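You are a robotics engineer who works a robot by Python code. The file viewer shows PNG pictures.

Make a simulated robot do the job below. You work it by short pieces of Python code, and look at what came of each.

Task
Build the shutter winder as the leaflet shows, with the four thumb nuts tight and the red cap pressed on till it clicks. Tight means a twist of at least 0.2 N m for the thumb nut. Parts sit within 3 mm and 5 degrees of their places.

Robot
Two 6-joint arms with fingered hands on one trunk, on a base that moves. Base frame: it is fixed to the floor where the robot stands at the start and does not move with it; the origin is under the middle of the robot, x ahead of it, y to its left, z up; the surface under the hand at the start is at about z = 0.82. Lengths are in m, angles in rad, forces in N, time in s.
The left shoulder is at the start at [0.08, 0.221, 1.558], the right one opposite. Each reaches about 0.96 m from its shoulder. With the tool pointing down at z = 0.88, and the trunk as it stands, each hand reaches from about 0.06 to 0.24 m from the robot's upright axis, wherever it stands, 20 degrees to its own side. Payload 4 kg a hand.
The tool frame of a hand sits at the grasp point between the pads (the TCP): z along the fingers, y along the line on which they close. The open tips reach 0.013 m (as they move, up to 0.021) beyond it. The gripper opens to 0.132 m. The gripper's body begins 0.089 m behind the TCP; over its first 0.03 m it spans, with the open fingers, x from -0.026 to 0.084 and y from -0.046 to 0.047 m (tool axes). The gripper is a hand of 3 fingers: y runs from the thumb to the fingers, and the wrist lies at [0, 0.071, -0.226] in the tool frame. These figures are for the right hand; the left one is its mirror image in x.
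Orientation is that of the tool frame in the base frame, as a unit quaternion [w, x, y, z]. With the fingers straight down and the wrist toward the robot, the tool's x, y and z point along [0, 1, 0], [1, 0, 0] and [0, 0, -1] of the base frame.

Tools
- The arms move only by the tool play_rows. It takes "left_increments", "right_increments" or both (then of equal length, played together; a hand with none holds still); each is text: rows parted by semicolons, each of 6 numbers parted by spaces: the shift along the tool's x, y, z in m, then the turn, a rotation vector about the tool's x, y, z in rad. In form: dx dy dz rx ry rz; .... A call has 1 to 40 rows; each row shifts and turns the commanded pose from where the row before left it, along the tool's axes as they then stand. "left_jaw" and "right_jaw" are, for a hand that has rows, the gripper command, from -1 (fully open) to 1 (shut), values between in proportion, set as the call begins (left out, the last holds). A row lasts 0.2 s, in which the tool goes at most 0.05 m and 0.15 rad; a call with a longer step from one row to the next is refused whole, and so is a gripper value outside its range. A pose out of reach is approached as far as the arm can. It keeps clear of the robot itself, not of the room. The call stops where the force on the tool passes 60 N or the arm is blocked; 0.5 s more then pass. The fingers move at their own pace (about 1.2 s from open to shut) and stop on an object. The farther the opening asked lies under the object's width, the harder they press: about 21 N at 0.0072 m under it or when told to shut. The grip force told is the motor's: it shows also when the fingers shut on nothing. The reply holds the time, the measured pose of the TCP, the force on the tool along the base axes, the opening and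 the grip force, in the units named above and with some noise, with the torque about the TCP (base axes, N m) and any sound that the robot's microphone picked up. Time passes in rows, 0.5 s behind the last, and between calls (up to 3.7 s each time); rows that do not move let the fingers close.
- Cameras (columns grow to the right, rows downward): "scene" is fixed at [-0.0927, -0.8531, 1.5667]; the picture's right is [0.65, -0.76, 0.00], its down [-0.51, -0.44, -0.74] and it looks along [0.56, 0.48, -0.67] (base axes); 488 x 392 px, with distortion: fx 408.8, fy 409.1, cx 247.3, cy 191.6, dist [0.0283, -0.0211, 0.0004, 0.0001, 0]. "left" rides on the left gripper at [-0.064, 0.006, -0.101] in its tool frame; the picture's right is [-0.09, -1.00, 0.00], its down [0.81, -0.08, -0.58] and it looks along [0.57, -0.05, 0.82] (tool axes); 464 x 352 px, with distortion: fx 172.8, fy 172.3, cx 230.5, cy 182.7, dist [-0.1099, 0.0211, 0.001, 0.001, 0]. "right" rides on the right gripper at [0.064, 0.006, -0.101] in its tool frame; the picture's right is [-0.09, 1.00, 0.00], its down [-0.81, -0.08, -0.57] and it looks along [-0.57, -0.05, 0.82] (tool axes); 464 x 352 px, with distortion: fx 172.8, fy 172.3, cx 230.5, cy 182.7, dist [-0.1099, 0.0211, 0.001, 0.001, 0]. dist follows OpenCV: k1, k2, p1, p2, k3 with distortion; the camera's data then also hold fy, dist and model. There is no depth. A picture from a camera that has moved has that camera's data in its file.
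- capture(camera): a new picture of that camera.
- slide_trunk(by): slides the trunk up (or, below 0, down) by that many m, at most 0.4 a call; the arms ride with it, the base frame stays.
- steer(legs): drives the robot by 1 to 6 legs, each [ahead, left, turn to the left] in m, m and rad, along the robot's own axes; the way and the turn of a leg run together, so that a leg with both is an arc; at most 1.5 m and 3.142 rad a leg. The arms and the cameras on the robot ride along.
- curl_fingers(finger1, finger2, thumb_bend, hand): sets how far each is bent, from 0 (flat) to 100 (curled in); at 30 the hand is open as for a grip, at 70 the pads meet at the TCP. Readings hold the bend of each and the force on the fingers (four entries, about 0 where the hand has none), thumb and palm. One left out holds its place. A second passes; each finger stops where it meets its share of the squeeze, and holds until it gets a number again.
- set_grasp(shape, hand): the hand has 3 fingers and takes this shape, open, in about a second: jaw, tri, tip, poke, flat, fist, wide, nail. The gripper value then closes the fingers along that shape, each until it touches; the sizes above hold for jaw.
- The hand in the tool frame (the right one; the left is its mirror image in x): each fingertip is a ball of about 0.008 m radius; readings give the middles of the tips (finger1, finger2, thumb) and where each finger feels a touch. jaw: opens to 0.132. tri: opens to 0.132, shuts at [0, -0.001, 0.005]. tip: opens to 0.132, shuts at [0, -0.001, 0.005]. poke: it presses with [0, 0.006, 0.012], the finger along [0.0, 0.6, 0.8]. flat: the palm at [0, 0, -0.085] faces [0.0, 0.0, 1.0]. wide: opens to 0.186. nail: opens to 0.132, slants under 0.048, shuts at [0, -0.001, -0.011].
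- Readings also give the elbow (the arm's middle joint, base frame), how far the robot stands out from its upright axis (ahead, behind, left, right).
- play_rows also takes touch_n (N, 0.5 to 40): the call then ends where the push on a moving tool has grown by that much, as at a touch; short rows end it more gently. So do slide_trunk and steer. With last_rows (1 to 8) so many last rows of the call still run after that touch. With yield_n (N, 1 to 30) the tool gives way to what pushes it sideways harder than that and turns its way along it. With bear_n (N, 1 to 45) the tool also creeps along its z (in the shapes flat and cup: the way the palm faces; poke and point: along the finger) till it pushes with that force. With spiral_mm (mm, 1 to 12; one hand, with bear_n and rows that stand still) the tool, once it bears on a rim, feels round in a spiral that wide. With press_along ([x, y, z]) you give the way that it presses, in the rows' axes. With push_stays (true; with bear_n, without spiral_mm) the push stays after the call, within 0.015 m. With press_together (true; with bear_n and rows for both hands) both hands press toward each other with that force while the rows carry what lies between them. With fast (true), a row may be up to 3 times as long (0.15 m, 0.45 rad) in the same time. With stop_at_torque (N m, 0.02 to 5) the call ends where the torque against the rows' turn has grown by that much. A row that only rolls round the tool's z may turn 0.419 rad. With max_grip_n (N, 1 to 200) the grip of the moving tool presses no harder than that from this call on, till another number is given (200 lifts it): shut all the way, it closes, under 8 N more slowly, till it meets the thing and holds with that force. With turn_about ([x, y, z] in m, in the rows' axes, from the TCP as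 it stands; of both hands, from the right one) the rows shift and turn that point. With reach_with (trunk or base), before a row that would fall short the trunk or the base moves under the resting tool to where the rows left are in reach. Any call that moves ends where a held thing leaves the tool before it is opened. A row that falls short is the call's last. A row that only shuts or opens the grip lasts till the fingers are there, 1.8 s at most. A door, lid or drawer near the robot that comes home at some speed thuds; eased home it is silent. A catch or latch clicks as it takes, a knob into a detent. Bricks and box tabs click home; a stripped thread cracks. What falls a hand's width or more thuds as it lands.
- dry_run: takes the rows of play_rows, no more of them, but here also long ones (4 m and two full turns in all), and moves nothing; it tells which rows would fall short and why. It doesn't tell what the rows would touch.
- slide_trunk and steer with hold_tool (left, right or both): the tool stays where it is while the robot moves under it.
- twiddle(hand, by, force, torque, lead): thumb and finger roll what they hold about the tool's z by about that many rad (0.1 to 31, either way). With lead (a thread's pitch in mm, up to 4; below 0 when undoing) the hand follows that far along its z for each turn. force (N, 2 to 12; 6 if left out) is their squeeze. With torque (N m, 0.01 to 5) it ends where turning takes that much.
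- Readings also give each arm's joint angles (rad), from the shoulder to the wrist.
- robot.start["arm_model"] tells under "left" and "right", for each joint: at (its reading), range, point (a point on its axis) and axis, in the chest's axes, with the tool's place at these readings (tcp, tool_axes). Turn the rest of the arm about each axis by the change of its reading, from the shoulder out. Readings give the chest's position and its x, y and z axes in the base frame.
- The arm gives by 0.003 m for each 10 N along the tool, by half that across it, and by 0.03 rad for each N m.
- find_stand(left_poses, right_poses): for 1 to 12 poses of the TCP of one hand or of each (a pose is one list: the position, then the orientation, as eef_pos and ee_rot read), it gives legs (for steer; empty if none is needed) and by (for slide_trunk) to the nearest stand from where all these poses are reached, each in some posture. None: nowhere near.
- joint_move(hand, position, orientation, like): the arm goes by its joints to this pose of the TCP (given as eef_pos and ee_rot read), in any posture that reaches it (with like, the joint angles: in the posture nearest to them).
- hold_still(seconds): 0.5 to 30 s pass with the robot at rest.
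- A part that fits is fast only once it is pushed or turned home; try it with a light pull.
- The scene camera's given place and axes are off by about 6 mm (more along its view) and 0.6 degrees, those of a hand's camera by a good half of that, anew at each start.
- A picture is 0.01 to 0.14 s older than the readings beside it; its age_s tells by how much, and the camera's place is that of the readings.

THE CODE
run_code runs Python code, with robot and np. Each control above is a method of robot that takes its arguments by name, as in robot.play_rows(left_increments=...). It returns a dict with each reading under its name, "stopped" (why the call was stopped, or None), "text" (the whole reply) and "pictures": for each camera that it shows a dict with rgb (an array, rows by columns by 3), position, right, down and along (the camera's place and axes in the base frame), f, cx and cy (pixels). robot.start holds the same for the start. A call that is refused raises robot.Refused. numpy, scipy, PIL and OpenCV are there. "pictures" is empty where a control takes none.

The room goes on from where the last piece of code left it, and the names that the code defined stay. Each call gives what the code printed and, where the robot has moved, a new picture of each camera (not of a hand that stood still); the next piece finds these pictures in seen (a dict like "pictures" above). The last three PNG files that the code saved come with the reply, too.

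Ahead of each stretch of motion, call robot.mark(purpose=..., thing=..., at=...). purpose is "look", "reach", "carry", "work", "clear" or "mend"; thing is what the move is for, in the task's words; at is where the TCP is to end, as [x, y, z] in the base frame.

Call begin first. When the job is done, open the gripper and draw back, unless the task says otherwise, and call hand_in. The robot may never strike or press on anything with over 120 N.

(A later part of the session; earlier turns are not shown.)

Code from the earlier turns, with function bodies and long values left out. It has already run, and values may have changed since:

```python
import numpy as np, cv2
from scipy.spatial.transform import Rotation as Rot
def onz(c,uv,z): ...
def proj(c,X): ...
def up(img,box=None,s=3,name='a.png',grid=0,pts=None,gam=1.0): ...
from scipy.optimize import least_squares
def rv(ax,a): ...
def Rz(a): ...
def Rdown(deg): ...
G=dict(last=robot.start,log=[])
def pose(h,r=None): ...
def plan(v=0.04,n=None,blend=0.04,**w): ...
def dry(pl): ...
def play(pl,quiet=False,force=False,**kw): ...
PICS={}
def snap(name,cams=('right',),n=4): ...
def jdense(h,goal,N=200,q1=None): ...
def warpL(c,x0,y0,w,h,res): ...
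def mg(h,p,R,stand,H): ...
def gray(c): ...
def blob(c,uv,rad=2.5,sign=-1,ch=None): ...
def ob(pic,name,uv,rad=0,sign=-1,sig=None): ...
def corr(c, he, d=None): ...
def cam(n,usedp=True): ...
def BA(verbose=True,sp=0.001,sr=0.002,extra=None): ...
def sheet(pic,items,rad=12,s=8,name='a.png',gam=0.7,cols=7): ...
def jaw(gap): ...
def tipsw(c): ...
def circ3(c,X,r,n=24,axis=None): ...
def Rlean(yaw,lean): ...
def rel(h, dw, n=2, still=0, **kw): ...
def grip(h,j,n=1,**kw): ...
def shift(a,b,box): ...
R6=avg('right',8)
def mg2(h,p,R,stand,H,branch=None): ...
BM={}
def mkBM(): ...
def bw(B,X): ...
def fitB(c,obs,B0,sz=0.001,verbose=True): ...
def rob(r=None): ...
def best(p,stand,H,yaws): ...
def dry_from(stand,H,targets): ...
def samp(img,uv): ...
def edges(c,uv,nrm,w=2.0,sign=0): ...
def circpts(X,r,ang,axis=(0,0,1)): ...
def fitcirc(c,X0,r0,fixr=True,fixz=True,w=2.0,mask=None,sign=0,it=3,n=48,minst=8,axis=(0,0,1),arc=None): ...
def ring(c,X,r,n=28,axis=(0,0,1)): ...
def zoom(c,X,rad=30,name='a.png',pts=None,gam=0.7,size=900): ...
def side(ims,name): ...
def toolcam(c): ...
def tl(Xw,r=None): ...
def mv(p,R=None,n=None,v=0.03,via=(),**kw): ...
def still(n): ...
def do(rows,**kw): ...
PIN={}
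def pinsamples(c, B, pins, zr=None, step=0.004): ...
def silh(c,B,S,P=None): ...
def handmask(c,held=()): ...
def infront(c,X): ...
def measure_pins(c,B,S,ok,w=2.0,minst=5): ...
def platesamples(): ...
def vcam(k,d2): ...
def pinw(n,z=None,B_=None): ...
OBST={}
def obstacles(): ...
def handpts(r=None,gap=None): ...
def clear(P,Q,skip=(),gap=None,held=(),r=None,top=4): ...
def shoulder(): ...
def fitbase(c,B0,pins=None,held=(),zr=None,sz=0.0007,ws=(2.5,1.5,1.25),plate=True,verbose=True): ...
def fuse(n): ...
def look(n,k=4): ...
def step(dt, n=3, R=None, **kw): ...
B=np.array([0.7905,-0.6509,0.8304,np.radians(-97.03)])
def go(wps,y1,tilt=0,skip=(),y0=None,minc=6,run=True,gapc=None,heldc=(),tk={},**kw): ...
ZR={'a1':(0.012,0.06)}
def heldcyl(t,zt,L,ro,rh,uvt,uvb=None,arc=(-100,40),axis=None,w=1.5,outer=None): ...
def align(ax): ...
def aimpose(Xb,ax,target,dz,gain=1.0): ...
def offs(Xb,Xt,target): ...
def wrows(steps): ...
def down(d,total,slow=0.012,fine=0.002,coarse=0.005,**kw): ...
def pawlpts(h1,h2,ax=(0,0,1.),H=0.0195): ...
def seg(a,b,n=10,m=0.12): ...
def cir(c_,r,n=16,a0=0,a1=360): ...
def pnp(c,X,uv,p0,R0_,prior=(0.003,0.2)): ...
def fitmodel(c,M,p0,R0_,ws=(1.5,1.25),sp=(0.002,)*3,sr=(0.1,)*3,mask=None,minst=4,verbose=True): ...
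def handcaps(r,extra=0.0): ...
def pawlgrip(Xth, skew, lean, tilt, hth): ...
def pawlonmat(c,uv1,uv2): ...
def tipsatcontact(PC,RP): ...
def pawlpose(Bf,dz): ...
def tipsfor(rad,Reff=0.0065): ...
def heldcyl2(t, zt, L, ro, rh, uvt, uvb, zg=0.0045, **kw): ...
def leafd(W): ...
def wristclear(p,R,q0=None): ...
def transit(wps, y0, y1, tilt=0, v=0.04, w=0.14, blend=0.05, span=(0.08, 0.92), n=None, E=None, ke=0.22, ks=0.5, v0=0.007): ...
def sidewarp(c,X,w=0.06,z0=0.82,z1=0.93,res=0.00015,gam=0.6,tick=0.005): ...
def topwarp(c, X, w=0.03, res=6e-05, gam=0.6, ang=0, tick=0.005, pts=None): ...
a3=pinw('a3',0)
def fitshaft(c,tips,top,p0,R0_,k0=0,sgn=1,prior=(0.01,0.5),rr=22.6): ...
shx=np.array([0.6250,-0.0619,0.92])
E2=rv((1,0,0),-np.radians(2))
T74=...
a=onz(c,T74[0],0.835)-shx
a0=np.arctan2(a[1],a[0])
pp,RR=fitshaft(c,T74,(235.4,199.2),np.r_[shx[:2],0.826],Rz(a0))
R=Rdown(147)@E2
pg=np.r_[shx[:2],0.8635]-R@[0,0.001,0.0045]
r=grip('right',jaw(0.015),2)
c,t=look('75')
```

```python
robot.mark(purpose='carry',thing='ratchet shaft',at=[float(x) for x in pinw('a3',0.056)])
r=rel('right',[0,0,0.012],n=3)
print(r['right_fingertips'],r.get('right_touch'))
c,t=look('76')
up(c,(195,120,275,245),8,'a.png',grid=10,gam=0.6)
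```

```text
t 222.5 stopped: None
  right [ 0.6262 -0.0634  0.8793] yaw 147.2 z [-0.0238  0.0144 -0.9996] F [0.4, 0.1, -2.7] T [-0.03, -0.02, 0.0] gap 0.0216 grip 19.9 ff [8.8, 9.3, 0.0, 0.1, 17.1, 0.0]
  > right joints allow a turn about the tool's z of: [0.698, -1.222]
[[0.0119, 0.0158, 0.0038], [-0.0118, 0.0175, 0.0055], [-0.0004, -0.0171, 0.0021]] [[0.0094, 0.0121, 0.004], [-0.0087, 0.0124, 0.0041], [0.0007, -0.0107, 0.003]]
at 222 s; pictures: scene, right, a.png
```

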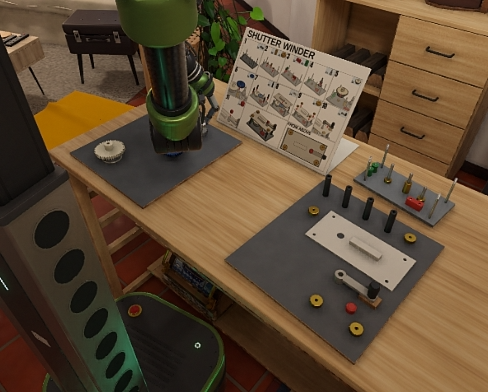

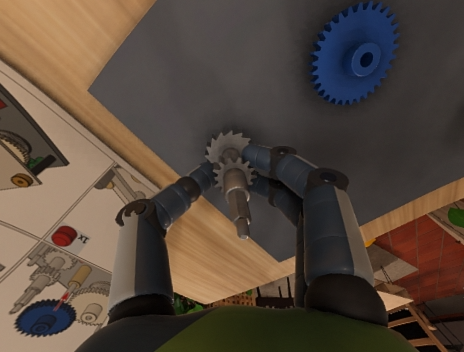

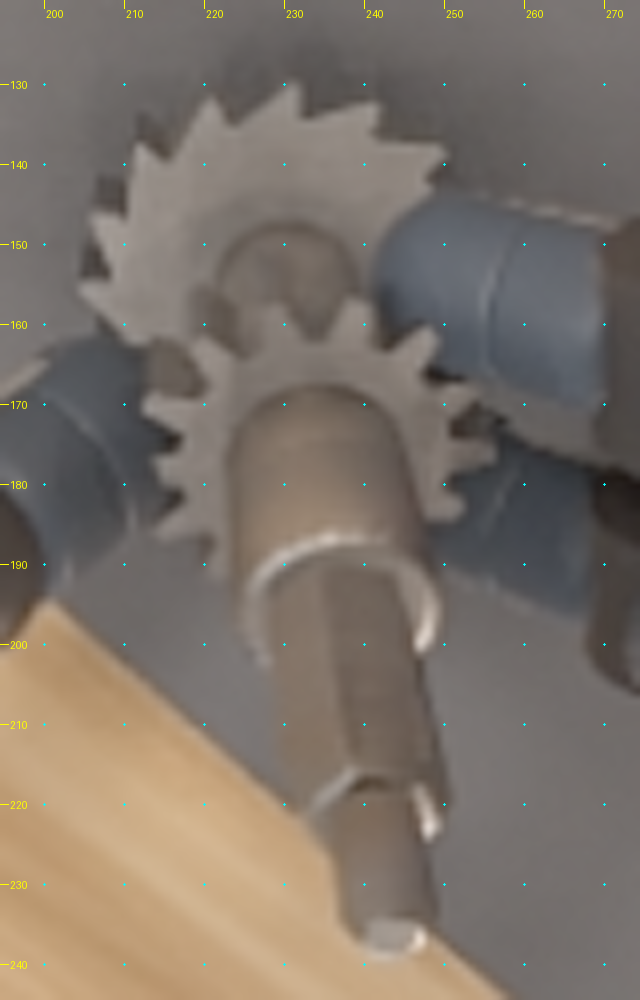

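```python
src='''
def pol(r,a,z): return (r*np.cos(np.radians(a)),r*np.sin(np.radians(a)),z)
def gearedges(N,z,ph=0,m=2,tip=None,ks=None,n=2):
    rp=N*m/2; rt=tip or rp+m*0.9; r0=rp-m*0.7; M=[]
    hw=lambda r:np.degrees((np.pi*m/4-0.15-(r-rp)*(0.40 if r>rp else 0.15))/r)
    for k in (range(N) if ks is None else ks):
        a=ph+360/N*k
        for s in (-1,1): M+=seg(pol(r0,a+s*hw(r0),z),pol(rp,a+s*hw(rp),z),1,0.5)+seg(pol(rp,a+s*hw(rp),z),pol(rt,a+s*hw(rt),z),1,0.4)
        M+=seg(pol(rt,a-hw(rt),z),pol(rt,a+hw(rt),z),1,0.5)
    return M
def ratedges(ph=0,ks=range(16),rt=22.9,r0=18.6,lean=2.0):
    M=[]
    for k in ks:
        a=ph+22.5*k; M+=seg(pol(rt,a,9),pol(r0,a+22.5+lean,9),4,0.25)+seg(pol(rt,a,9),pol(r0,a+lean,9),1,0.5)
    return M
def drawM(c,M,p,R): return proj(c,np.array([m[0] for m in M])@R.T+p)
'''
open('lib10.py','a').write(src); exec(src)
T76=[(250.8,137.9),(242.0,132.0),(231.9,129.6),(221.2,131.1),(211.6,136.8),(205.4,145.8),(204.1,155.5)]
p,R=pose('right'); foot=p+R@[0,0,0.042]
a=onz(c,T76[0],foot[2]+0.009)-foot; a0=np.arctan2(a[1],a[0])
pp,RR=fitshaft(c,T76,(243.3,236.6),foot,Rz(a0)); print(tl(pp)*1000,tl(pp+RR[:,2]*0.094)*1000,RR[:,2])
c75=fuse('75R'); T75=[(251.1,138.6),(242.8,132.5),(232.6,130.2),(221.6,131.7),(212.2,137.4),(206.2,146.3),(204.7,155.8)]
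pq,RQ=fitshaft(c75,T75,(241.6,236.2),foot-[0,0,0.012],Rz(a0)); print(pq,RQ[:,2])
PU=[(252.3,183.6),(256.3,176.0),(254.8,167.8),(248.3,160.6),(239.3,156.8),(229.2,157.3),(219.3,162.0),(212.3,170.0)]
Z=[(onz(c,u,pp[2]+0.044)-pp)@RR for u in PU]; print([(round(np.hypot(*z[:2])*1000,1),round(np.degrees(np.arctan2(z[1],z[0])),1)) for z in Z])
```

```text
pnp res [ 0.1  0.1  0.5 -0.1 -0.1 -0.1 -0.4  0.3 -0.1  0.4  0.2 -0.1 -0.2 -0.3  0.  -0. ]
[-0.5651 -0.2824 40.1707] [ -0.1405   5.4435 -53.6538] [-0.0295  0.0135  0.9995]
  pnp res [ 0.3  0.   0.2  0.  -0.3 -0.1 -0.2  0.2 -0.   0.3  0.1 -0.2 -0.1 -0.2  0.  -0. ]
[ 0.6241 -0.0624  0.8276] [-0.0229 -0.0019  0.9997]
[(np.float64(14.2), np.float64(-65.6)), (np.float64(15.4), np.float64(-39.6)), (np.float64(15.6), np.float64(-14.6)), (np.float64(15.7), np.float64(12.0)), (np.float64(15.9), np.float64(35.9)), (np.float64(15.7), np.float64(59.4)), (np.float64(15.5), np.float64(86.1)), (np.float64(15.8), np.float64(114.4))]
at 222 s; pictures: none, as the robot has not moved
```

```python
Xb=tl(pp); Xt=tl(pp+RR[:,2]*0.094); RS=R.T@RR
E1=align(Xb-Xt); R=Rdown(130)@E1; print(R@(Xt-Xb))
p0=pose('right')[0]; p=pinw('a3')+[0,0,0.008]-R@Xb
for k in ('sht','shtip'): OBST.pop(k,None)
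hc=[(Xb+[0.018*np.cos(a),0.018*np.sin(a),-0.005],0.006) for a in np.linspace(0,6.28,12)]
wps=[(np.r_[p0[:2]+[0.005,-0.02],0.945],0.04),(np.array([0.69,-0.57,0.955]),0.1),(np.r_[p[0],p[1],0.952],0.015),p]
kw=dict(skip=('a3',),heldc=hc,tk=dict(span=(0.1,0.85),E=E1,v=0.042))
r=go(wps,130,**kw)
c,t=look('77'); held=[(Xt,Xb,0.012),(Xb-[0,0,0.006],Xb-[0,0,0.005],0.026),((0,0,0),(0,0,0.004),0.019)]
PINS=['a1','a2','a3','s1','s2','s3','s4']
Bf,pts=fitbase(c,B,held=held,zr=ZR,pins=PINS)
up(c,None,2,'b.png',pts=pts)
up(c,(195,120,275,245),8,'a.png',grid=10,gam=0.6,pts=T76+[(243.3,236.6)])
```

```text
[ 0.    -0.     0.094]
  clear [('table', 11.1), ('a2', 16.4), ('p1', 22.8), ('s3', 24.8), ('w2', 25.4)]
  check right rows 25 minmargin 0.27 endmargin 0.29 maxerr 0.0000 maxdq 0.11 q [ 0.68  0.5   0.    1.23 -0.26 -1.15 -2.72]
t 228.6 stopped: None
  right [ 0.7832 -0.7014  0.9221] yaw 129.9 z [-0.0442  0.0456 -0.998 ] F [0.9, 0.1, -2.1] T [-0.02, 0.0, -0.02] gap 0.0212 grip 18.1 ff [7.8, 9.2, 0.0, 0.1, 15.3, 0.0]
  > right joints allow a turn about the tool's z of: [1.745, -0.175]
  err right [-2.5232 -0.9557 -2.4155] mm [ 0.1011  0.0952 -0.122 ] deg
  base [ 0.7909 -0.6508  0.8304] -96.89 d [ 0.4  0.1 -0. ] sd [0.55 0.18 0.7 ] n 42 med 0.27
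at 229 s; pictures: scene, right, b.png, a.png
```

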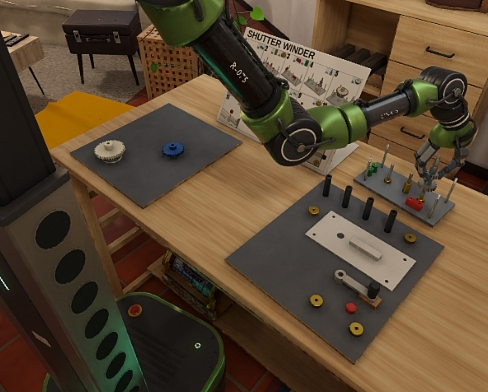

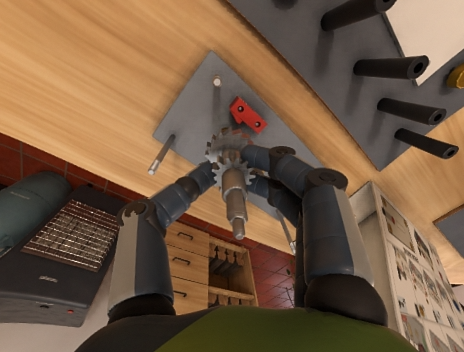

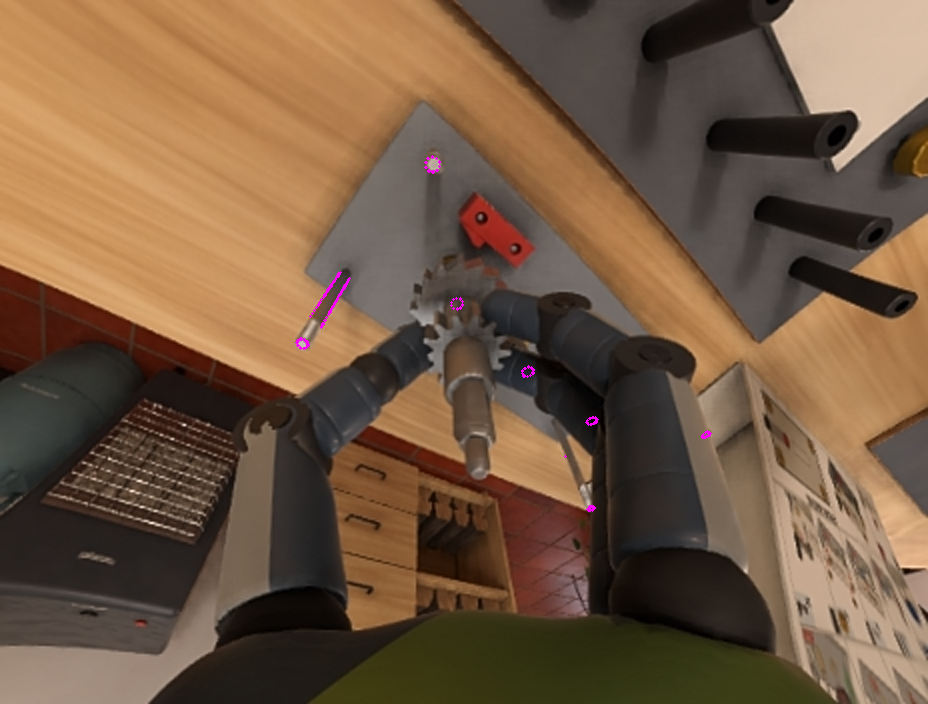

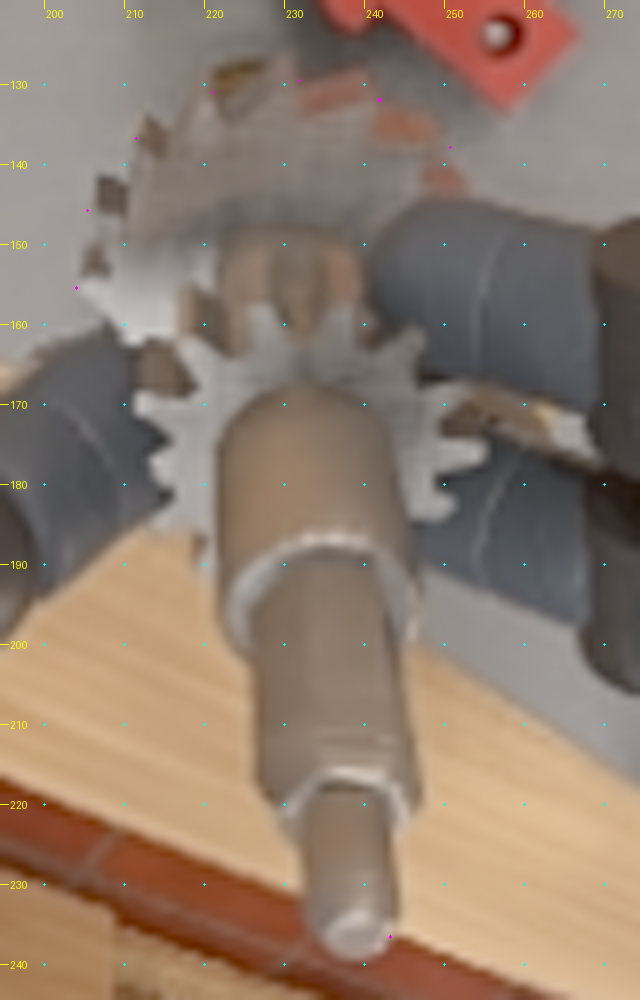

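```python
print(PLATE)
def M_shaft(ph=10.3):
    return ratedges(0,range(-1,7))+gearedges(14,44,ph,ks=range(-3,6))
def fitshaft2(c,pp,RR,top,ph=10.3,ws=(1.5,1.25,1.0),mask=None,M=None):
    M=M or M_shaft(ph); X=np.array([m[0] for m in M]); D=np.array([m[1] for m in M]); x=np.zeros(6)
    T=lambda x:(pp+x[:3],Rot.from_rotvec(x[3:]).as_matrix()@RR)
    for w in ws:
        p,R=T(x); W=X@R.T+p; uv=proj(c,W); tg=proj(c,W+0.0005*D@R.T)-uv; nr=np.c_[tg[:,1],-tg[:,0]]; nr/=np.linalg.norm(nr,axis=1,keepdims=True)
        e,st=edges(c,uv,nr,w); ok=st>4
        def f(x):
            p,R=T(x); d=((proj(c,X[ok]@R.T+p)-e[ok])*nr[ok]).sum(1)/0.3
            return np.r_[np.sign(d)*np.sqrt(np.log1p(d*d)),(proj(c,p+R[:,2]*0.094)-top)/0.2,x[:3]/[0.002,0.002,0.0007],x[3:]/0.1]
        s=least_squares(f,x,x_scale=0.001); x=s.x
    sd=np.sqrt(np.diag(np.linalg.inv(s.jac.T@s.jac))); p,R=T(x); print('  n',ok.sum(),'med',np.median(np.abs(s.fun[:-8])).round(2),'sd',np.round(sd[:3]*1000,2))
    return p,R,proj(c,X[ok]@R.T+p)
t76=toolcam(fuse('76R')); t75=toolcam(fuse('75R'))
p6,R6,pt6=fitshaft2(t76,Xb,RS,(243.3,236.6)); print(p6*1000,(p6+R6[:,2]*0.094)*1000)
p5,R5,pt5=fitshaft2(t75,Xb,RS,(241.6,236.2)); print(p5*1000,(p5+R5[:,2]*0.094)*1000, pose('right',c75['state'])[1]@R5[:,2])
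R0_=rv((1,0,0),np.radians(1.3))@R6
p7,R7,pt7=fitshaft2(t,p6+[0,0.0003,0],R0_,(238.7,236.3)); print(p7*1000,(p7+R7[:,2]*0.094)*1000)
side([up(t76,(195,120,265,200),11,None,grid=10,gam=0.7,pts=pt6),up(t,(195,120,265,200),11,None,grid=10,gam=0.9,pts=pt7)],'a.png')
```

```text
Traceback (most recent call last):
  File "code128", line 1, in <module>
    print(PLATE)
          ^^^^^
NameError: name 'PLATE' is not defined
at 229 s; pictures: none, as the robot has not moved
```

```python
src='''
def M_shaft(ph=10.3):
    return ratedges(0,range(-1,7))+gearedges(14,44,ph,ks=range(-3,6))
def fitshaft2(c,pp,RR,top,ph=10.3,ws=(1.5,1.25,1.0),mask=None,M=None):
    M=M or M_shaft(ph); X=np.array([m[0] for m in M]); D=np.array([m[1] for m in M]); x=np.zeros(6)
    T=lambda x:(pp+x[:3],Rot.from_rotvec(x[3:]).as_matrix()@RR)
    for w in ws:
        p,R=T(x); W=X@R.T+p; uv=proj(c,W); tg=proj(c,W+0.0005*D@R.T)-uv; nr=np.c_[tg[:,1],-tg[:,0]]; nr/=np.linalg.norm(nr,axis=1,keepdims=True)
        e,st=edges(c,uv,nr,w); ok=st>4
        def f(x):
            p,R=T(x); d=((proj(c,X[ok]@R.T+p)-e[ok])*nr[ok]).sum(1)/0.3
            return np.r_[np.sign(d)*np.sqrt(np.log1p(d*d)),(proj(c,p+R[:,2]*0.094)-top)/0.2,x[:3]/[0.002,0.002,0.0007],x[3:]/0.1]
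        s=least_squares(f,x,x_scale=0.001); x=s.x
    sd=np.sqrt(np.diag(np.linalg.inv(s.jac.T@s.jac))); p,R=T(x); print('  n',ok.sum(),'med',np.median(np.abs(s.fun[:-8])).round(2),'sd',np.round(sd[:3]*1000,2))
    return p,R,proj(c,X[ok]@R.T+p)
'''
open('lib10.py','a').write(src); exec(src)
t76=toolcam(fuse('76R')); t75=toolcam(fuse('75R'))
p6,R6,pt6=fitshaft2(t76,Xb,RS,(243.3,236.6)); print(p6*1000,(p6+R6[:,2]*0.094)*1000)
p5,R5,pt5=fitshaft2(t75,Xb,RS,(241.6,236.2)); print(p5*1000,(p5+R5[:,2]*0.094)*1000, pose('right',c75['state'])[1]@R5[:,2])
R0_=rv((1,0,0),-np.radians(1.3))@R6
p7,R7,pt7=fitshaft2(t,p6+[0,0.0003,0],R0_,(238.7,236.3)); print(p7*1000,(p7+R7[:,2]*0.094)*1000)
side([up(t76,(195,120,265,200),11,None,grid=10,gam=0.7,pts=pt6),up(t,(195,120,265,200),11,None,grid=10,gam=0.9,pts=pt7)],'a.png')
print({k:np.round(v*1000,1) for k,v in BM.items() if k[:2]=='bc'})
```

```text
n 81 med 0.56 sd [0.11 0.11 0.31]
[-0.7956 -0.2085 40.803 ] [ -0.9044   5.3861 -53.0303]
  n 80 med 0.56 sd [0.11 0.11 0.31]
[-1.2668  0.2887 40.7141] [ -0.2929   4.6398 -53.18  ] [-0.0202  0.0006  0.9998]
  n 76 med 0.51 sd [0.11 0.11 0.3 ]
[-1.0038 -0.1078 41.6347] [ -1.348    3.2748 -52.3037]
{'bc1': array([-118.7,  -55.8,   -0.1]), 'bc2': array([112.7, -56.7,  -0. ]), 'bc3': array([113.5,  54. ,  -0.1]), 'bc4': array([-118.1,   54.6,   -0. ])}
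at 229 s; pictures: a.png
```

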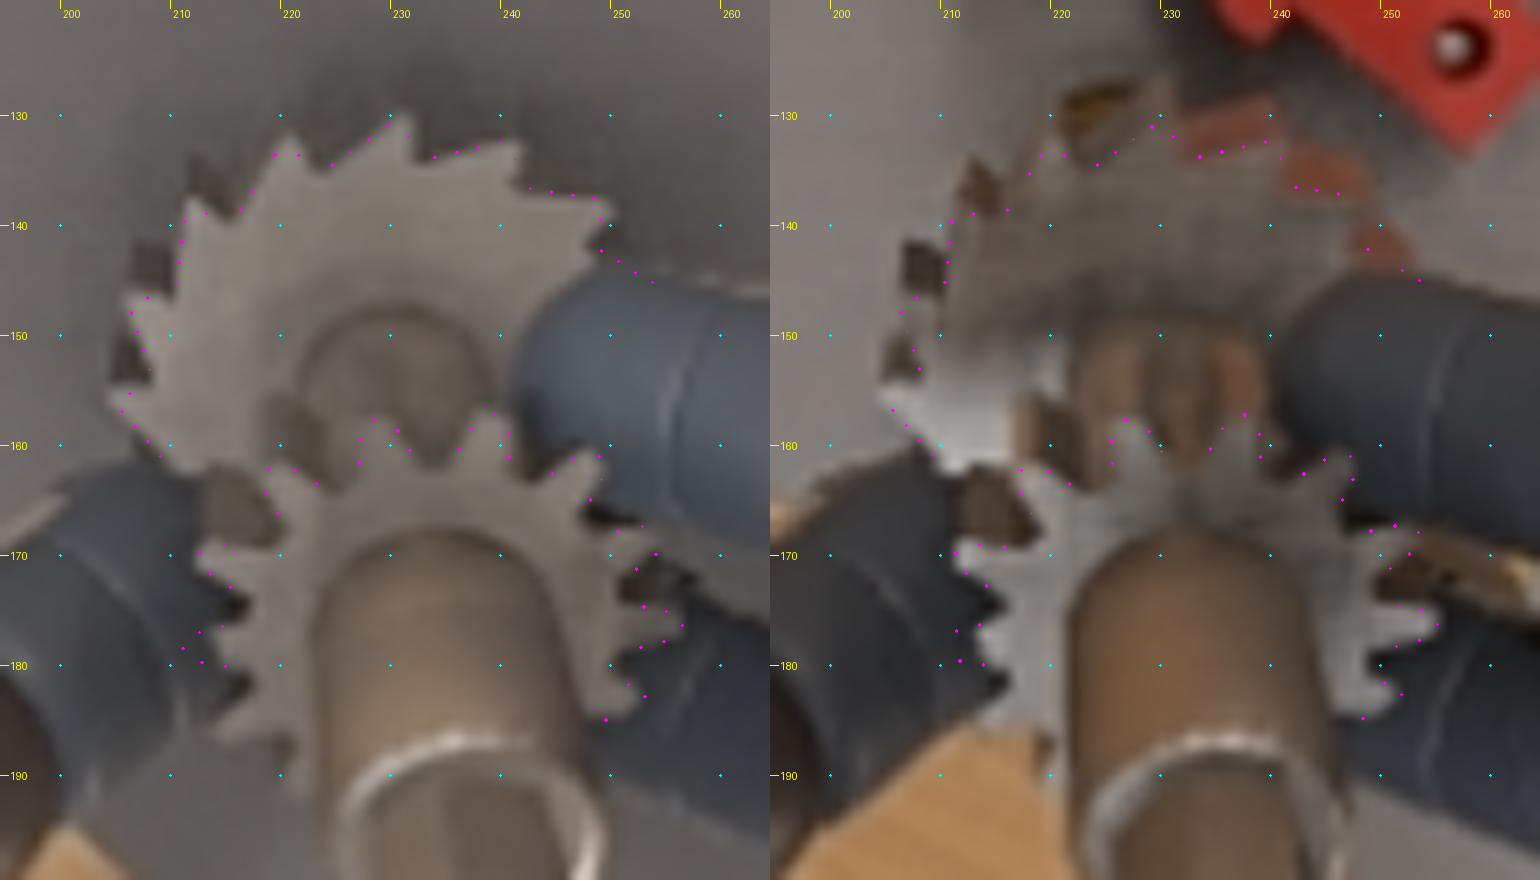

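```python
Xb=p7; Xt=p7+R7[:,2]*0.094; RS=R7
items=[(n,proj(c,pinw(n,B_=Bf))) for n in ('s4','s3','s2','q1','q2')]+[('s3b',proj(c,pinw('s3',0,Bf))),('s4b',proj(c,pinw('s4',0,Bf)))]
sheet(c,items,rad=8,s=14,name='a.png')
d=offs(Xb,Xt,pinw('a3',B_=Bf))
```

```text
target - foot mm [ 3.1  0.3 -5.1] lean deg [-1.3  0.9]
at 229 s; pictures: a.png
```

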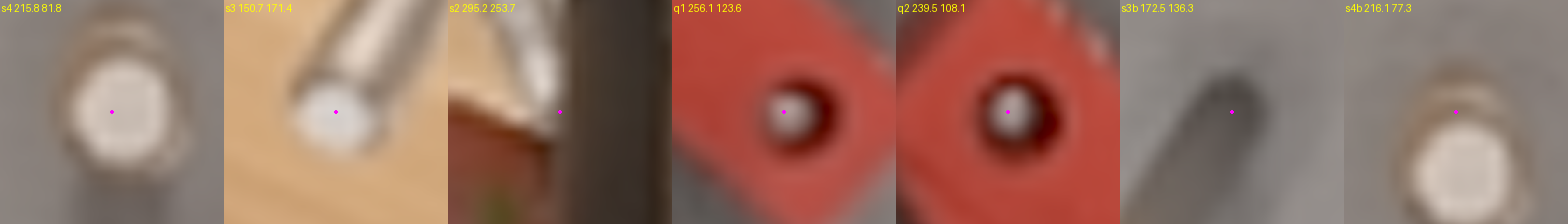

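```python
p,R=pose('right'); bias=R@[0,0.0003,0]
p2,R2=aimpose(Xb,Xb-Xt,pinw('a3',B_=Bf)+bias,0.0028)
r=mv(p2,R2,n=2)
c,t=look('78')
Bf,pts=fitbase(c,B,held=held,zr=ZR,pins=PINS)
items=[(n,proj(c,pinw(n,B_=Bf))) for n in ('s4','s3','s2','q1','q2')]+[('s3b',proj(c,pinw('s3',0,Bf))),('top',proj(t,Xt))]
sheet(c,items,rad=8,s=14,name='a.png')
p7,R7,pt7=fitshaft2(t,Xb,RS,(238.7,236.3)); print(p7*1000,(p7+R7[:,2]*0.094)*1000)
d=offs(p7,p7+R7[:,2]*0.094,pinw('a3',B_=Bf))
```

```text
check right rows 2 minmargin 0.29 endmargin 0.30 maxerr 0.0000 maxdq 0.02 q [ 0.68  0.47  0.    1.26 -0.27 -1.12 -2.7 ]
t 229.3 stopped: None
  right [ 0.7843 -0.6993  0.9213] yaw 129.9 z [-0.0212  0.0349 -0.9992] F [0.0, 1.0, -1.7] T [-0.02, -0.01, 0.0] gap 0.0212 grip 18.5 ff [7.8, 9.1, 0.0, 0.0, 15.1, 0.0]
  > right joints allow a turn about the tool's z of: [1.745, -0.175]
  err right [-0.6907  0.7152  0.4733] mm [ 0.2807  0.051  -0.0087] deg
  base [ 0.7928 -0.6509  0.8304] -96.99 d [ 2.3  0.  -0. ] sd [1.32 0.21 0.7 ] n 41 med 0.21
  n 74 med 0.48 sd [0.12 0.12 0.3 ]
[-0.9962 -0.0877 41.6356] [ -1.3345   3.2897 -52.3031]
  target - foot mm [ 2.8 -1.1 -3. ] lean deg [-0.1  0.3]
at 229 s; pictures: scene, a.png
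```

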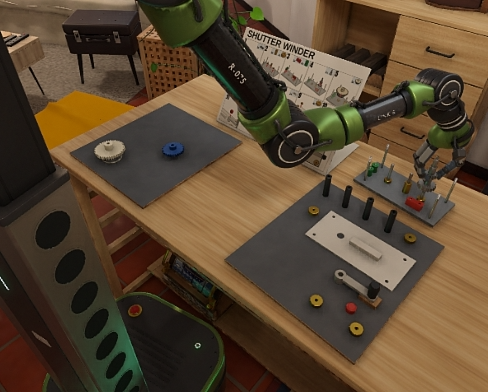

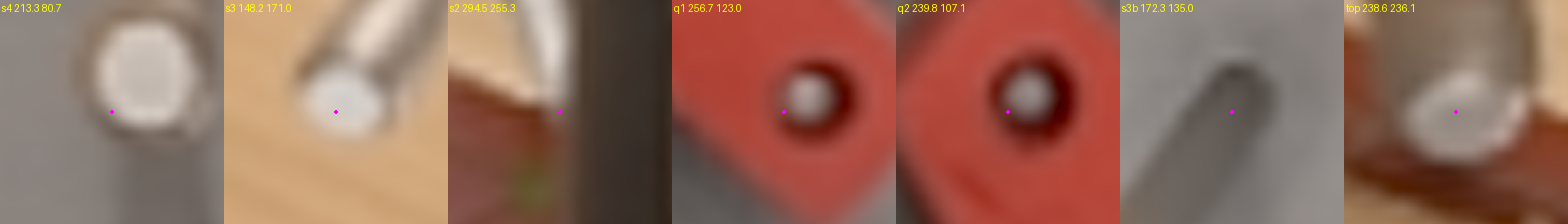

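```python
src='''
def fitbase2(c,B0,pts={},pins=None,held=(),zr=None,sz=0.0007,ws=(2.0,1.25),sp=0.25):
    Bf=np.array(B0,float); ok=handmask(c,held); pins=pins or []
    N=list(pts); XP=np.array([[PIN[n][0],PIN[n][1],PIN[n][2]] if isinstance(n,str) else n for n in N]).reshape(-1,3); UV=np.array([pts[n] for n in N],float).reshape(-1,2)
    for w in (None,)+tuple(ws):
        S=[]
        if w and pins: S,e,nr=measure_pins(c,Bf,pinsamples(c,Bf,pins,zr,0.003),ok,w)
        def f(b):
            d=((proj(c,silh(c,b,S))-e)*nr).sum(1)/0.6 if len(S) else np.zeros(0)
            return np.r_[np.sign(d)*np.sqrt(np.log1p(d*d)),((proj(c,bw(b,XP))-UV)/sp).ravel() if len(N) else [],(b[2]-B0[2])/sz,(b[:2]-B0[:2])/0.003,(b[3]-B0[3])/0.003]
        s=least_squares(f,Bf,x_scale=0.001); Bf=s.x
    sd=np.sqrt(np.diag(np.linalg.inv(s.jac.T@s.jac)))
    print('  base',Bf[:3],np.degrees(Bf[3]).round(2),'d',np.round((Bf-B0)[:3]*1000,1),'sd',np.round(sd[:3]*1000,2),'n',len(S),'res',np.round(proj(c,bw(Bf,XP))-UV,1).tolist() if len(N) else '')
    return Bf
'''
open('lib10.py','a').write(src); exec(src)
Bf=fitbase2(c,B,dict(s4=(215.65,78.05),s3=(148.65,170.4),q1=(258.3,121.95),q2=(241.15,105.8)),PINS,held,ZR)
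d=offs(p7,p7+R7[:,2]*0.094,pinw('a3',B_=Bf))
```

```text
base [ 0.791  -0.6506  0.8317] -97.04 d [0.5 0.3 1.3] sd [0.16 0.07 0.3 ] n 41 res [[-0.2, 0.0], [0.1, -0.3], [-0.0, 0.1], [0.1, 0.1]]
  target - foot mm [ 0.8 -0.8 -1.7] lean deg [-0.1  0.3]
at 229 s; pictures: none, as the robot has not moved
```

```python
Xb=p7; Xt=p7+R7[:,2]*0.094; RS=R7
r=down([0.0008,-0.0007],0.035,slow=0.008,fine=0.0018,coarse=0.005,touch_n=4)
print(r['right_fingertips'],r.get('right_touch'))
c,t=look('79')
up(c,None,2,'b.png')
p7,R7,pt7=fitshaft2(t,Xb,RS,(238.7,236.3)); print(p7*1000,(p7+R7[:,2]*0.094)*1000)
d=offs(p7,p7+R7[:,2]*0.094,pinw('a3',0.008))
up(t,(195,110,275,245),7,'a.png',grid=10,gam=0.7,pts=np.vstack([pt7,proj(t,Xt)]))
```

```text
t 232.1 stopped: None
  right [ 0.7841 -0.7001  0.8852] yaw 129.9 z [-0.0193  0.0355 -0.9992] F [-0.6, 0.8, -1.8] T [0.02, -0.01, 0.0] gap 0.0212 grip 18.1 ff [8.2, 9.9, 0.1, 0.1, 15.1, 0.0]
  > right joints allow a turn about the tool's z of: [1.571, -0.175]
  went down mm 35.8 of 35.0
[[0.0119, 0.0158, 0.0038], [-0.0118, 0.0155, 0.0032], [0.0006, -0.0182, 0.0037]] [[0.0091, 0.0112, 0.004], [-0.0089, 0.011, 0.0042], [0.0001, -0.0115, 0.0026]]
  n 78 med 0.65 sd [0.12 0.11 0.3 ]
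[-1.0204 -0.0354 41.602 ] [ -1.1967   3.2219 -52.3414]
  target - foot mm [-0.7 -0.1 -5.7] lean deg [0.1 0.4]
at 232 s; pictures: scene, right, b.png, a.png
```

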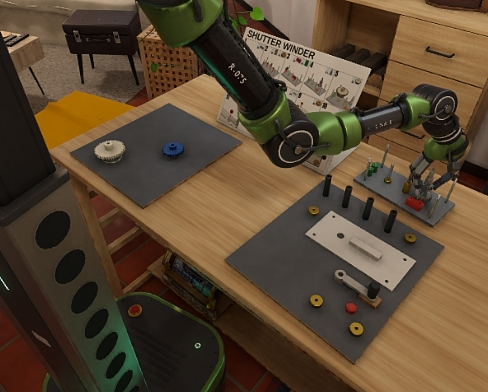

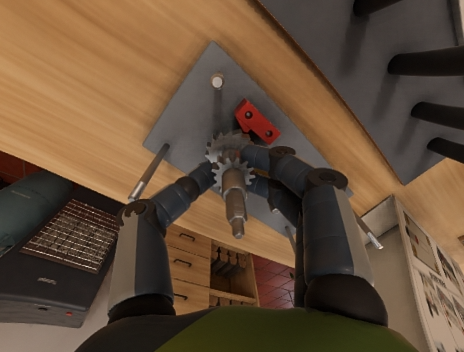

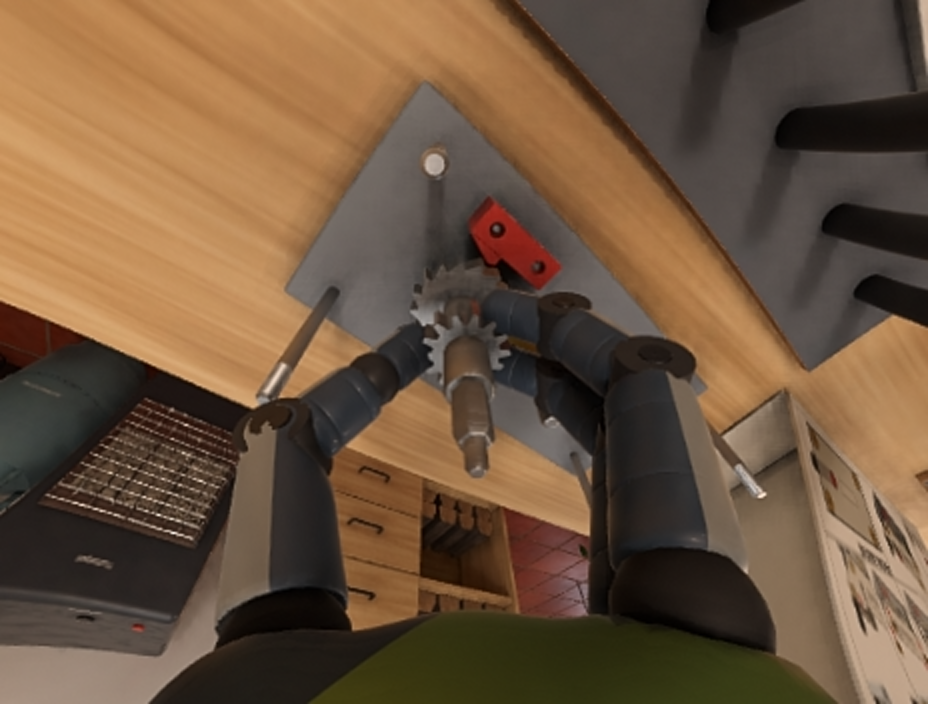

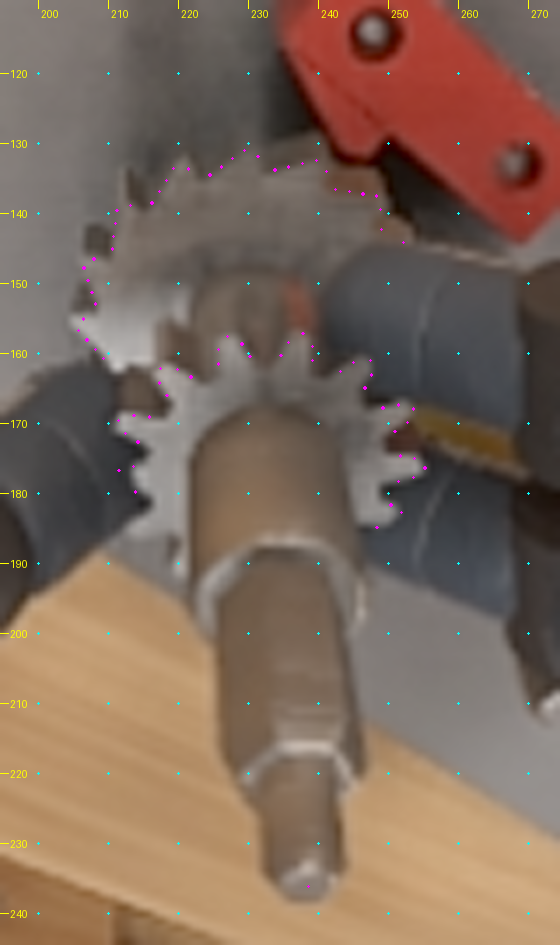

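```python
robot.mark(purpose='clear',thing='ratchet shaft',at=[float(x) for x in pose('right')[0]+[0,0,0.075]])
r=grip('right',jaw(0.034),2)
c,t=look('80')
Bf=fitbase2(c,B,{},PINS,held,ZR)
ptop=proj(c,pinw('a3',0.102,Bf)); print(ptop, [proj(c,pinw('a3',z,Bf)) for z in (0.100,0.104)])
p,R=pose('right'); Rw=R@RS; Rw=Rz(np.arctan2(Rw[1,0],Rw[0,0]))
up(c,(195,110,275,245),7,'a.png',grid=10,gam=0.7,pts=np.vstack([drawM(c,M_shaft(),pinw('a3',0.008,Bf),Rw),ptop]))
```

```text
t 233.4 stopped: None
  right [ 0.7844 -0.7005  0.8847] yaw 129.9 z [-0.0193  0.0355 -0.9992] F [-1.1, 0.2, 0.2] T [0.0, 0.02, 0.02] gap 0.0342 grip 0.1 ff [0.0, 0.0, 0.0, 0.0, 0.0, 0.0]
  > right joints allow a turn about the tool's z of: [1.571, -0.175]
  base [ 0.7907 -0.6507  0.8304] -97.07 d [0.2 0.2 0. ] sd [0.25 0.12 0.7 ] n 55 res 
[240.2492 227.2321] [array([239.8797, 224.1099]), array([240.6319, 230.4686])]
at 233 s; pictures: scene, right, a.png
```

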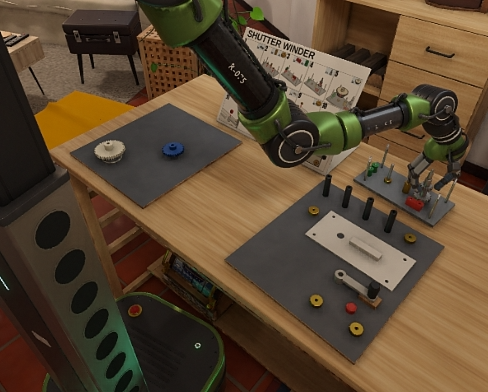

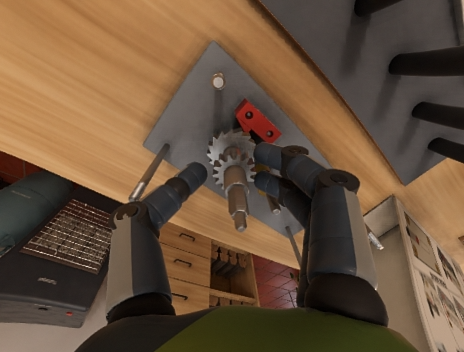

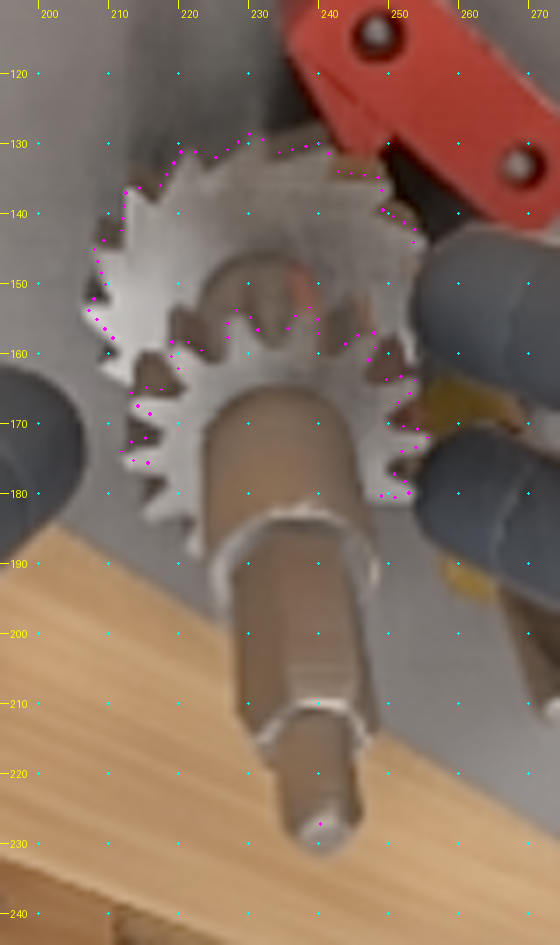

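```python
w_=pinw('a3'); OBST['sh1']=(w_[0],w_[1],0.0075,0.83,0.9025); OBST['sh2']=(w_[0],w_[1],0.0058,0.83,0.9225); OBST['sh3']=(w_[0],w_[1],0.003,0.83,0.933); OBST['sh4']=(w_[0],w_[1],0.016,0.83,0.8825); OBST['sh5']=(w_[0],w_[1],0.023,0.83,0.848)
dr=np.array([0.3796,0.0538,0.876]); bl=np.array([0.5092,-0.0662,0.856])
side([sidewarp(fuse(n),dr,w=0.11,z0=0.80,z1=0.90,res=0.0002) for n in ('53R','60R','51R')],'a.png')
side([sidewarp(fuse(n),bl,w=0.08,z0=0.80,z1=0.88,res=0.0002) for n in ('75R','74R','13R','15R')],'b.png')
```

```text
at 233 s; pictures: a.png, b.png
```

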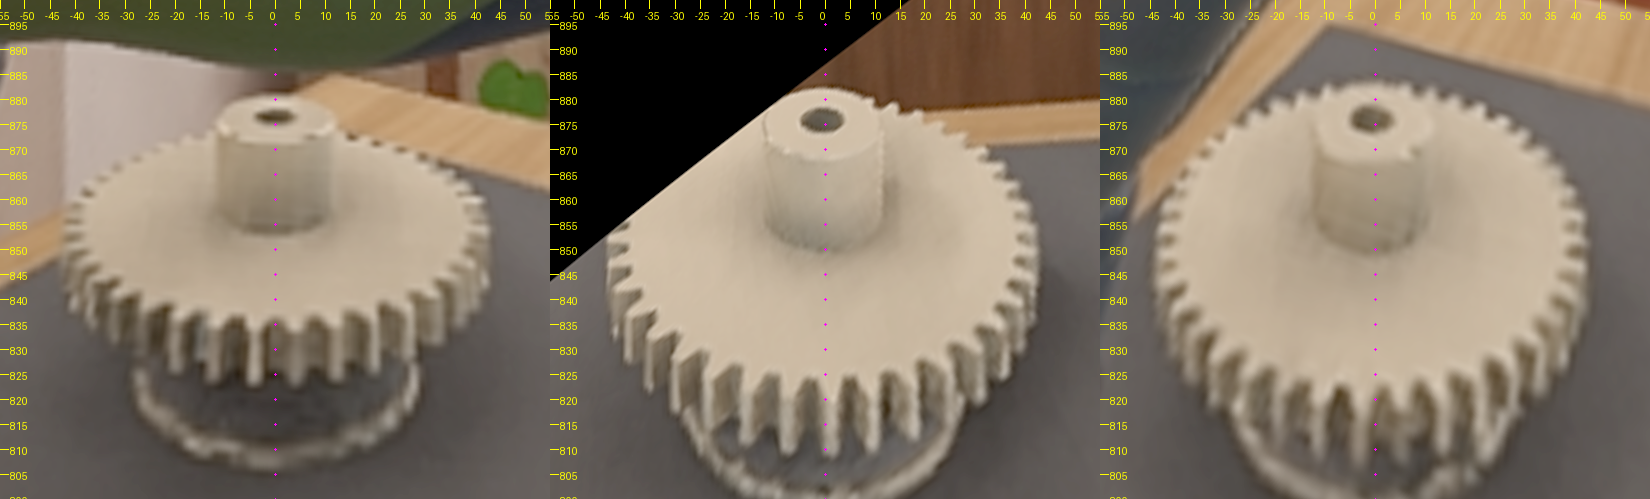

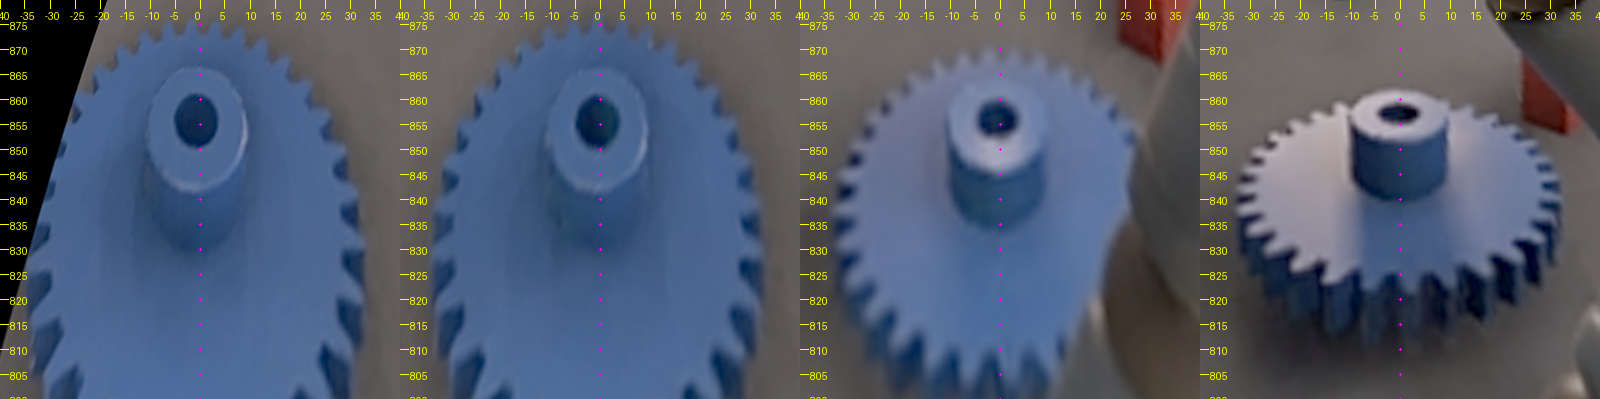

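```python
last=None
for r_ in G['log']:
    if 'right_touch' in r_ and r_['right_finger_force']>2:
        key=(r_['right_shape'],round(r_['right_finger_gap'],3))
        if key!=last: print(r_['t'],r_['right_shape'],'z',r_['right_eef_pos'][2],'gap',r_['right_finger_gap'],'F',r_['right_finger_force'],r_['right_bend'],np.round(np.array(r_['right_fingertips'])*1000,1).tolist(),'touch',[np.round(np.array(x)*1000,1).tolist() if x is not None else None for x in r_['right_touch']])
        last=key
side([up(PICS[n],(180,125,290,215),7,None,grid=10,gam=0.6) for n in('16R','19R')],'a.png')
```

```text
20.3 tip z 0.8784 gap 0.0015 F 20.3 [71.0, 71.0, 69.0] [[12.5, 6.5, 5.2], [-12.1, 4.7, 4.0], [-0.2, -9.4, 2.6]] touch [[7.0, 5.4, 12.4], [-7.0, 3.0, 0.3], [0.0, -2.4, 3.8]]
21.8 tip z 0.8866 gap 0.0 F 21.3 [70.0, 72.0, 72.0] [[11.9, 8.7, 5.6], [-12.3, 4.2, 3.7], [0.1, -7.3, 2.9]] touch [[8.2, 6.2, 9.0], [-8.1, 4.9, -1.4], [0.1, -0.8, 3.4]]
29.0 tip z 0.8755 gap 0.0027 F 12.8 [71.0, 71.0, 68.0] [[11.7, 5.7, 4.9], [-12.2, 5.0, 4.9], [0.3, -10.8, 3.2]] touch [[6.7, 2.4, 10.9], [-7.7, 2.3, 1.2], [-0.4, -3.7, 3.6]]
32.4 tip z 0.8773 gap 0.0006 F 21.3 [71.0, 70.0, 69.0] [[11.7, 5.7, 4.9], [-11.5, 6.1, 6.0], [0.3, -7.9, 2.2]] touch [[6.3, 4.5, 12.9], [-8.2, 4.1, 2.9], [-2.9, -2.0, 4.1]]
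53.2 nail z 0.8264 gap 0.012 F 5.5 [73.0, 73.0, 51.0] [[12.0, 11.8, -11.5], [-12.2, 11.6, -10.3], [0.5, -16.0, -13.2]] touch [[5.8, 6.2, -7.4], [-7.3, 6.0, -7.0], [1.5, -9.8, -10.7]]
65.5 nail z 0.8815 gap 0.0099 F 3.7 [73.0, 73.0, 52.0] [[12.0, 11.8, -11.5], [-11.9, 11.8, -11.3], [0.0, -15.8, -10.4]] touch [[6.9, 7.1, -6.3], [-6.8, 6.2, -5.5], [0.6, -8.6, -10.1]]
68.4 nail z 0.8333 gap 0.0107 F 4.0 [73.0, 73.0, 52.0] [[11.2, 12.6, -10.2], [-11.4, 11.5, -11.3], [1.0, -15.1, -12.1]] touch [[7.1, 6.5, -6.0], [-6.6, 7.1, -4.8], [0.5, -7.8, -9.5]]
86.5 nail z 0.8849 gap 0.0089 F 6.5 [72.0, 72.0, 54.0] [[11.5, 13.1, -10.9], [-11.7, 12.7, -11.0], [0.0, -14.0, -11.1]] touch [[7.0, 8.0, -6.4], [-6.4, 8.1, -6.0], [-0.1, -8.2, -10.5]]
101.4 jaw z 0.8542 gap 0.0087 F 6.8 [68.0, 67.0, 67.0] [[12.2, 11.4, 4.9], [-11.9, 11.4, 5.3], [0.2, -12.7, 4.8]] touch [[5.2, 8.9, 5.0], [-7.5, 8.3, 4.8], [1.0, -6.0, 3.6]]
110.0 jaw z 0.848 gap 0.0079 F 21.3 [68.0, 69.0, 67.0] [[11.7, 10.6, 4.6], [-11.8, 9.2, 5.7], [0.1, -10.9, 3.0]] touch [[7.9, 8.2, 5.3], [-6.7, 6.5, 4.9], [-0.5, -4.9, 2.9]]
118.2 jaw z 0.9236 gap 0.0072 F 20.8 [69.0, 70.0, 67.0] [[11.8, 10.5, 3.3], [-11.9, 8.8, 4.5], [0.1, -12.4, 3.3]] touch [[8.5, 7.6, 4.2], [-8.1, 4.9, 4.8], [-0.1, -6.4, 3.7]]
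135.5 fingers z 0.8443 gap 0.0178 F 9.0 [63.0, 66.0, 68.0] [[12.5, 20.4, 4.0], [-11.5, 12.9, 7.9], [0.4, -11.4, 3.5]] touch [[13.0, 13.1, 4.1], [-9.7, 9.0, 10.6], [-1.5, -4.5, 4.7]]
136.5 fingers z 0.8535 gap 0.0174 F 6.7 [63.0, 66.0, 68.0] [[11.8, 20.1, 4.8], [-11.5, 12.9, 7.9], [0.4, -11.4, 3.5]] touch [[12.3, 13.6, 3.7], [-10.4, 7.7, 7.0], [-2.5, -3.8, 3.4]]
143.0 fingers z 0.845 gap 0.0217 F 11.1 [60.0, 67.0, 69.0] [[11.8, 24.6, 5.9], [-11.6, 10.9, 7.3], [-0.2, -11.5, 4.2]] touch [[14.3, 17.4, 5.3], [-9.3, 6.6, 7.8], [-2.8, -5.5, 5.1]]
149.9 fingers z 0.8953 gap 0.0215 F 11.1 [60.0, 67.0, 69.0] [[11.8, 24.6, 5.9], [-12.2, 11.0, 8.1], [0.1, -10.9, 3.6]] touch [[14.4, 17.3, 4.9], [-8.9, 6.9, 7.3], [-1.8, -5.3, 4.8]]
171.3 jaw z 0.8445 gap 0.009 F 21.0 [68.0, 69.0, 67.0] [[12.3, 10.2, 5.3], [-12.2, 10.1, 4.5], [-0.1, -11.5, 3.2]] touch [[8.0, 6.4, 5.2], [-8.0, 5.9, 5.2], [-0.2, -6.4, 2.5]]
201.2 jaw z 0.8681 gap 0.0103 F 18.1 [70.0, 69.0, 67.0] [[12.5, 9.1, 3.5], [-11.9, 11.1, 4.3], [-0.3, -12.9, 2.9]] touch [[8.3, 6.4, 5.6], [-8.1, 6.8, 4.7], [-0.3, -7.5, 3.3]]
211.5 jaw z 0.8869 gap 0.0074 F 14.8 [69.0, 71.0, 67.0] [[12.1, 10.5, 5.6], [-12.8, 6.7, 3.5], [-0.2, -11.6, 3.5]] touch [[8.8, 6.5, 4.6], [-5.9, 4.8, 4.1], [-0.3, -6.0, 3.4]]
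212.8 jaw z 0.9022 gap 0.0061 F 21.1 [68.0, 71.0, 68.0] [[12.2, 10.9, 4.2], [-12.9, 6.5, 4.3], [0.6, -10.0, 2.1]] touch [[6.8, 7.6, 4.7], [-6.8, 4.3, 5.1], [-0.5, -3.6, 3.4]]
214.6 jaw z 0.8919 gap 0.0042 F 21.2 [67.0, 75.0, 69.0] [[12.2, 11.6, 7.3], [-10.8, -2.7, 1.5], [0.2, -7.4, 1.4]] touch [[7.5, 9.6, 5.6], [-7.3, 3.3, 1.2], [-2.0, -1.7, 1.7]]
221.4 jaw z 0.8676 gap 0.022 F 20.9 [65.0, 65.0, 64.0] [[11.9, 15.8, 3.8], [-12.2, 16.2, 3.8], [-0.2, -17.1, 2.7]] touch [[9.3, 12.7, 3.9], [-8.3, 12.3, 4.2], [0.0, -11.6, 3.2]]
228.6 jaw z 0.9221 gap 0.0212 F 18.1 [66.0, 66.0, 63.0] [[11.9, 15.8, 3.8], [-11.8, 15.5, 3.2], [0.6, -18.2, 3.7]] touch [[9.3, 10.8, 4.6], [-9.5, 10.8, 3.6], [-0.1, -12.0, 2.5]]
at 233 s; pictures: a.png
```

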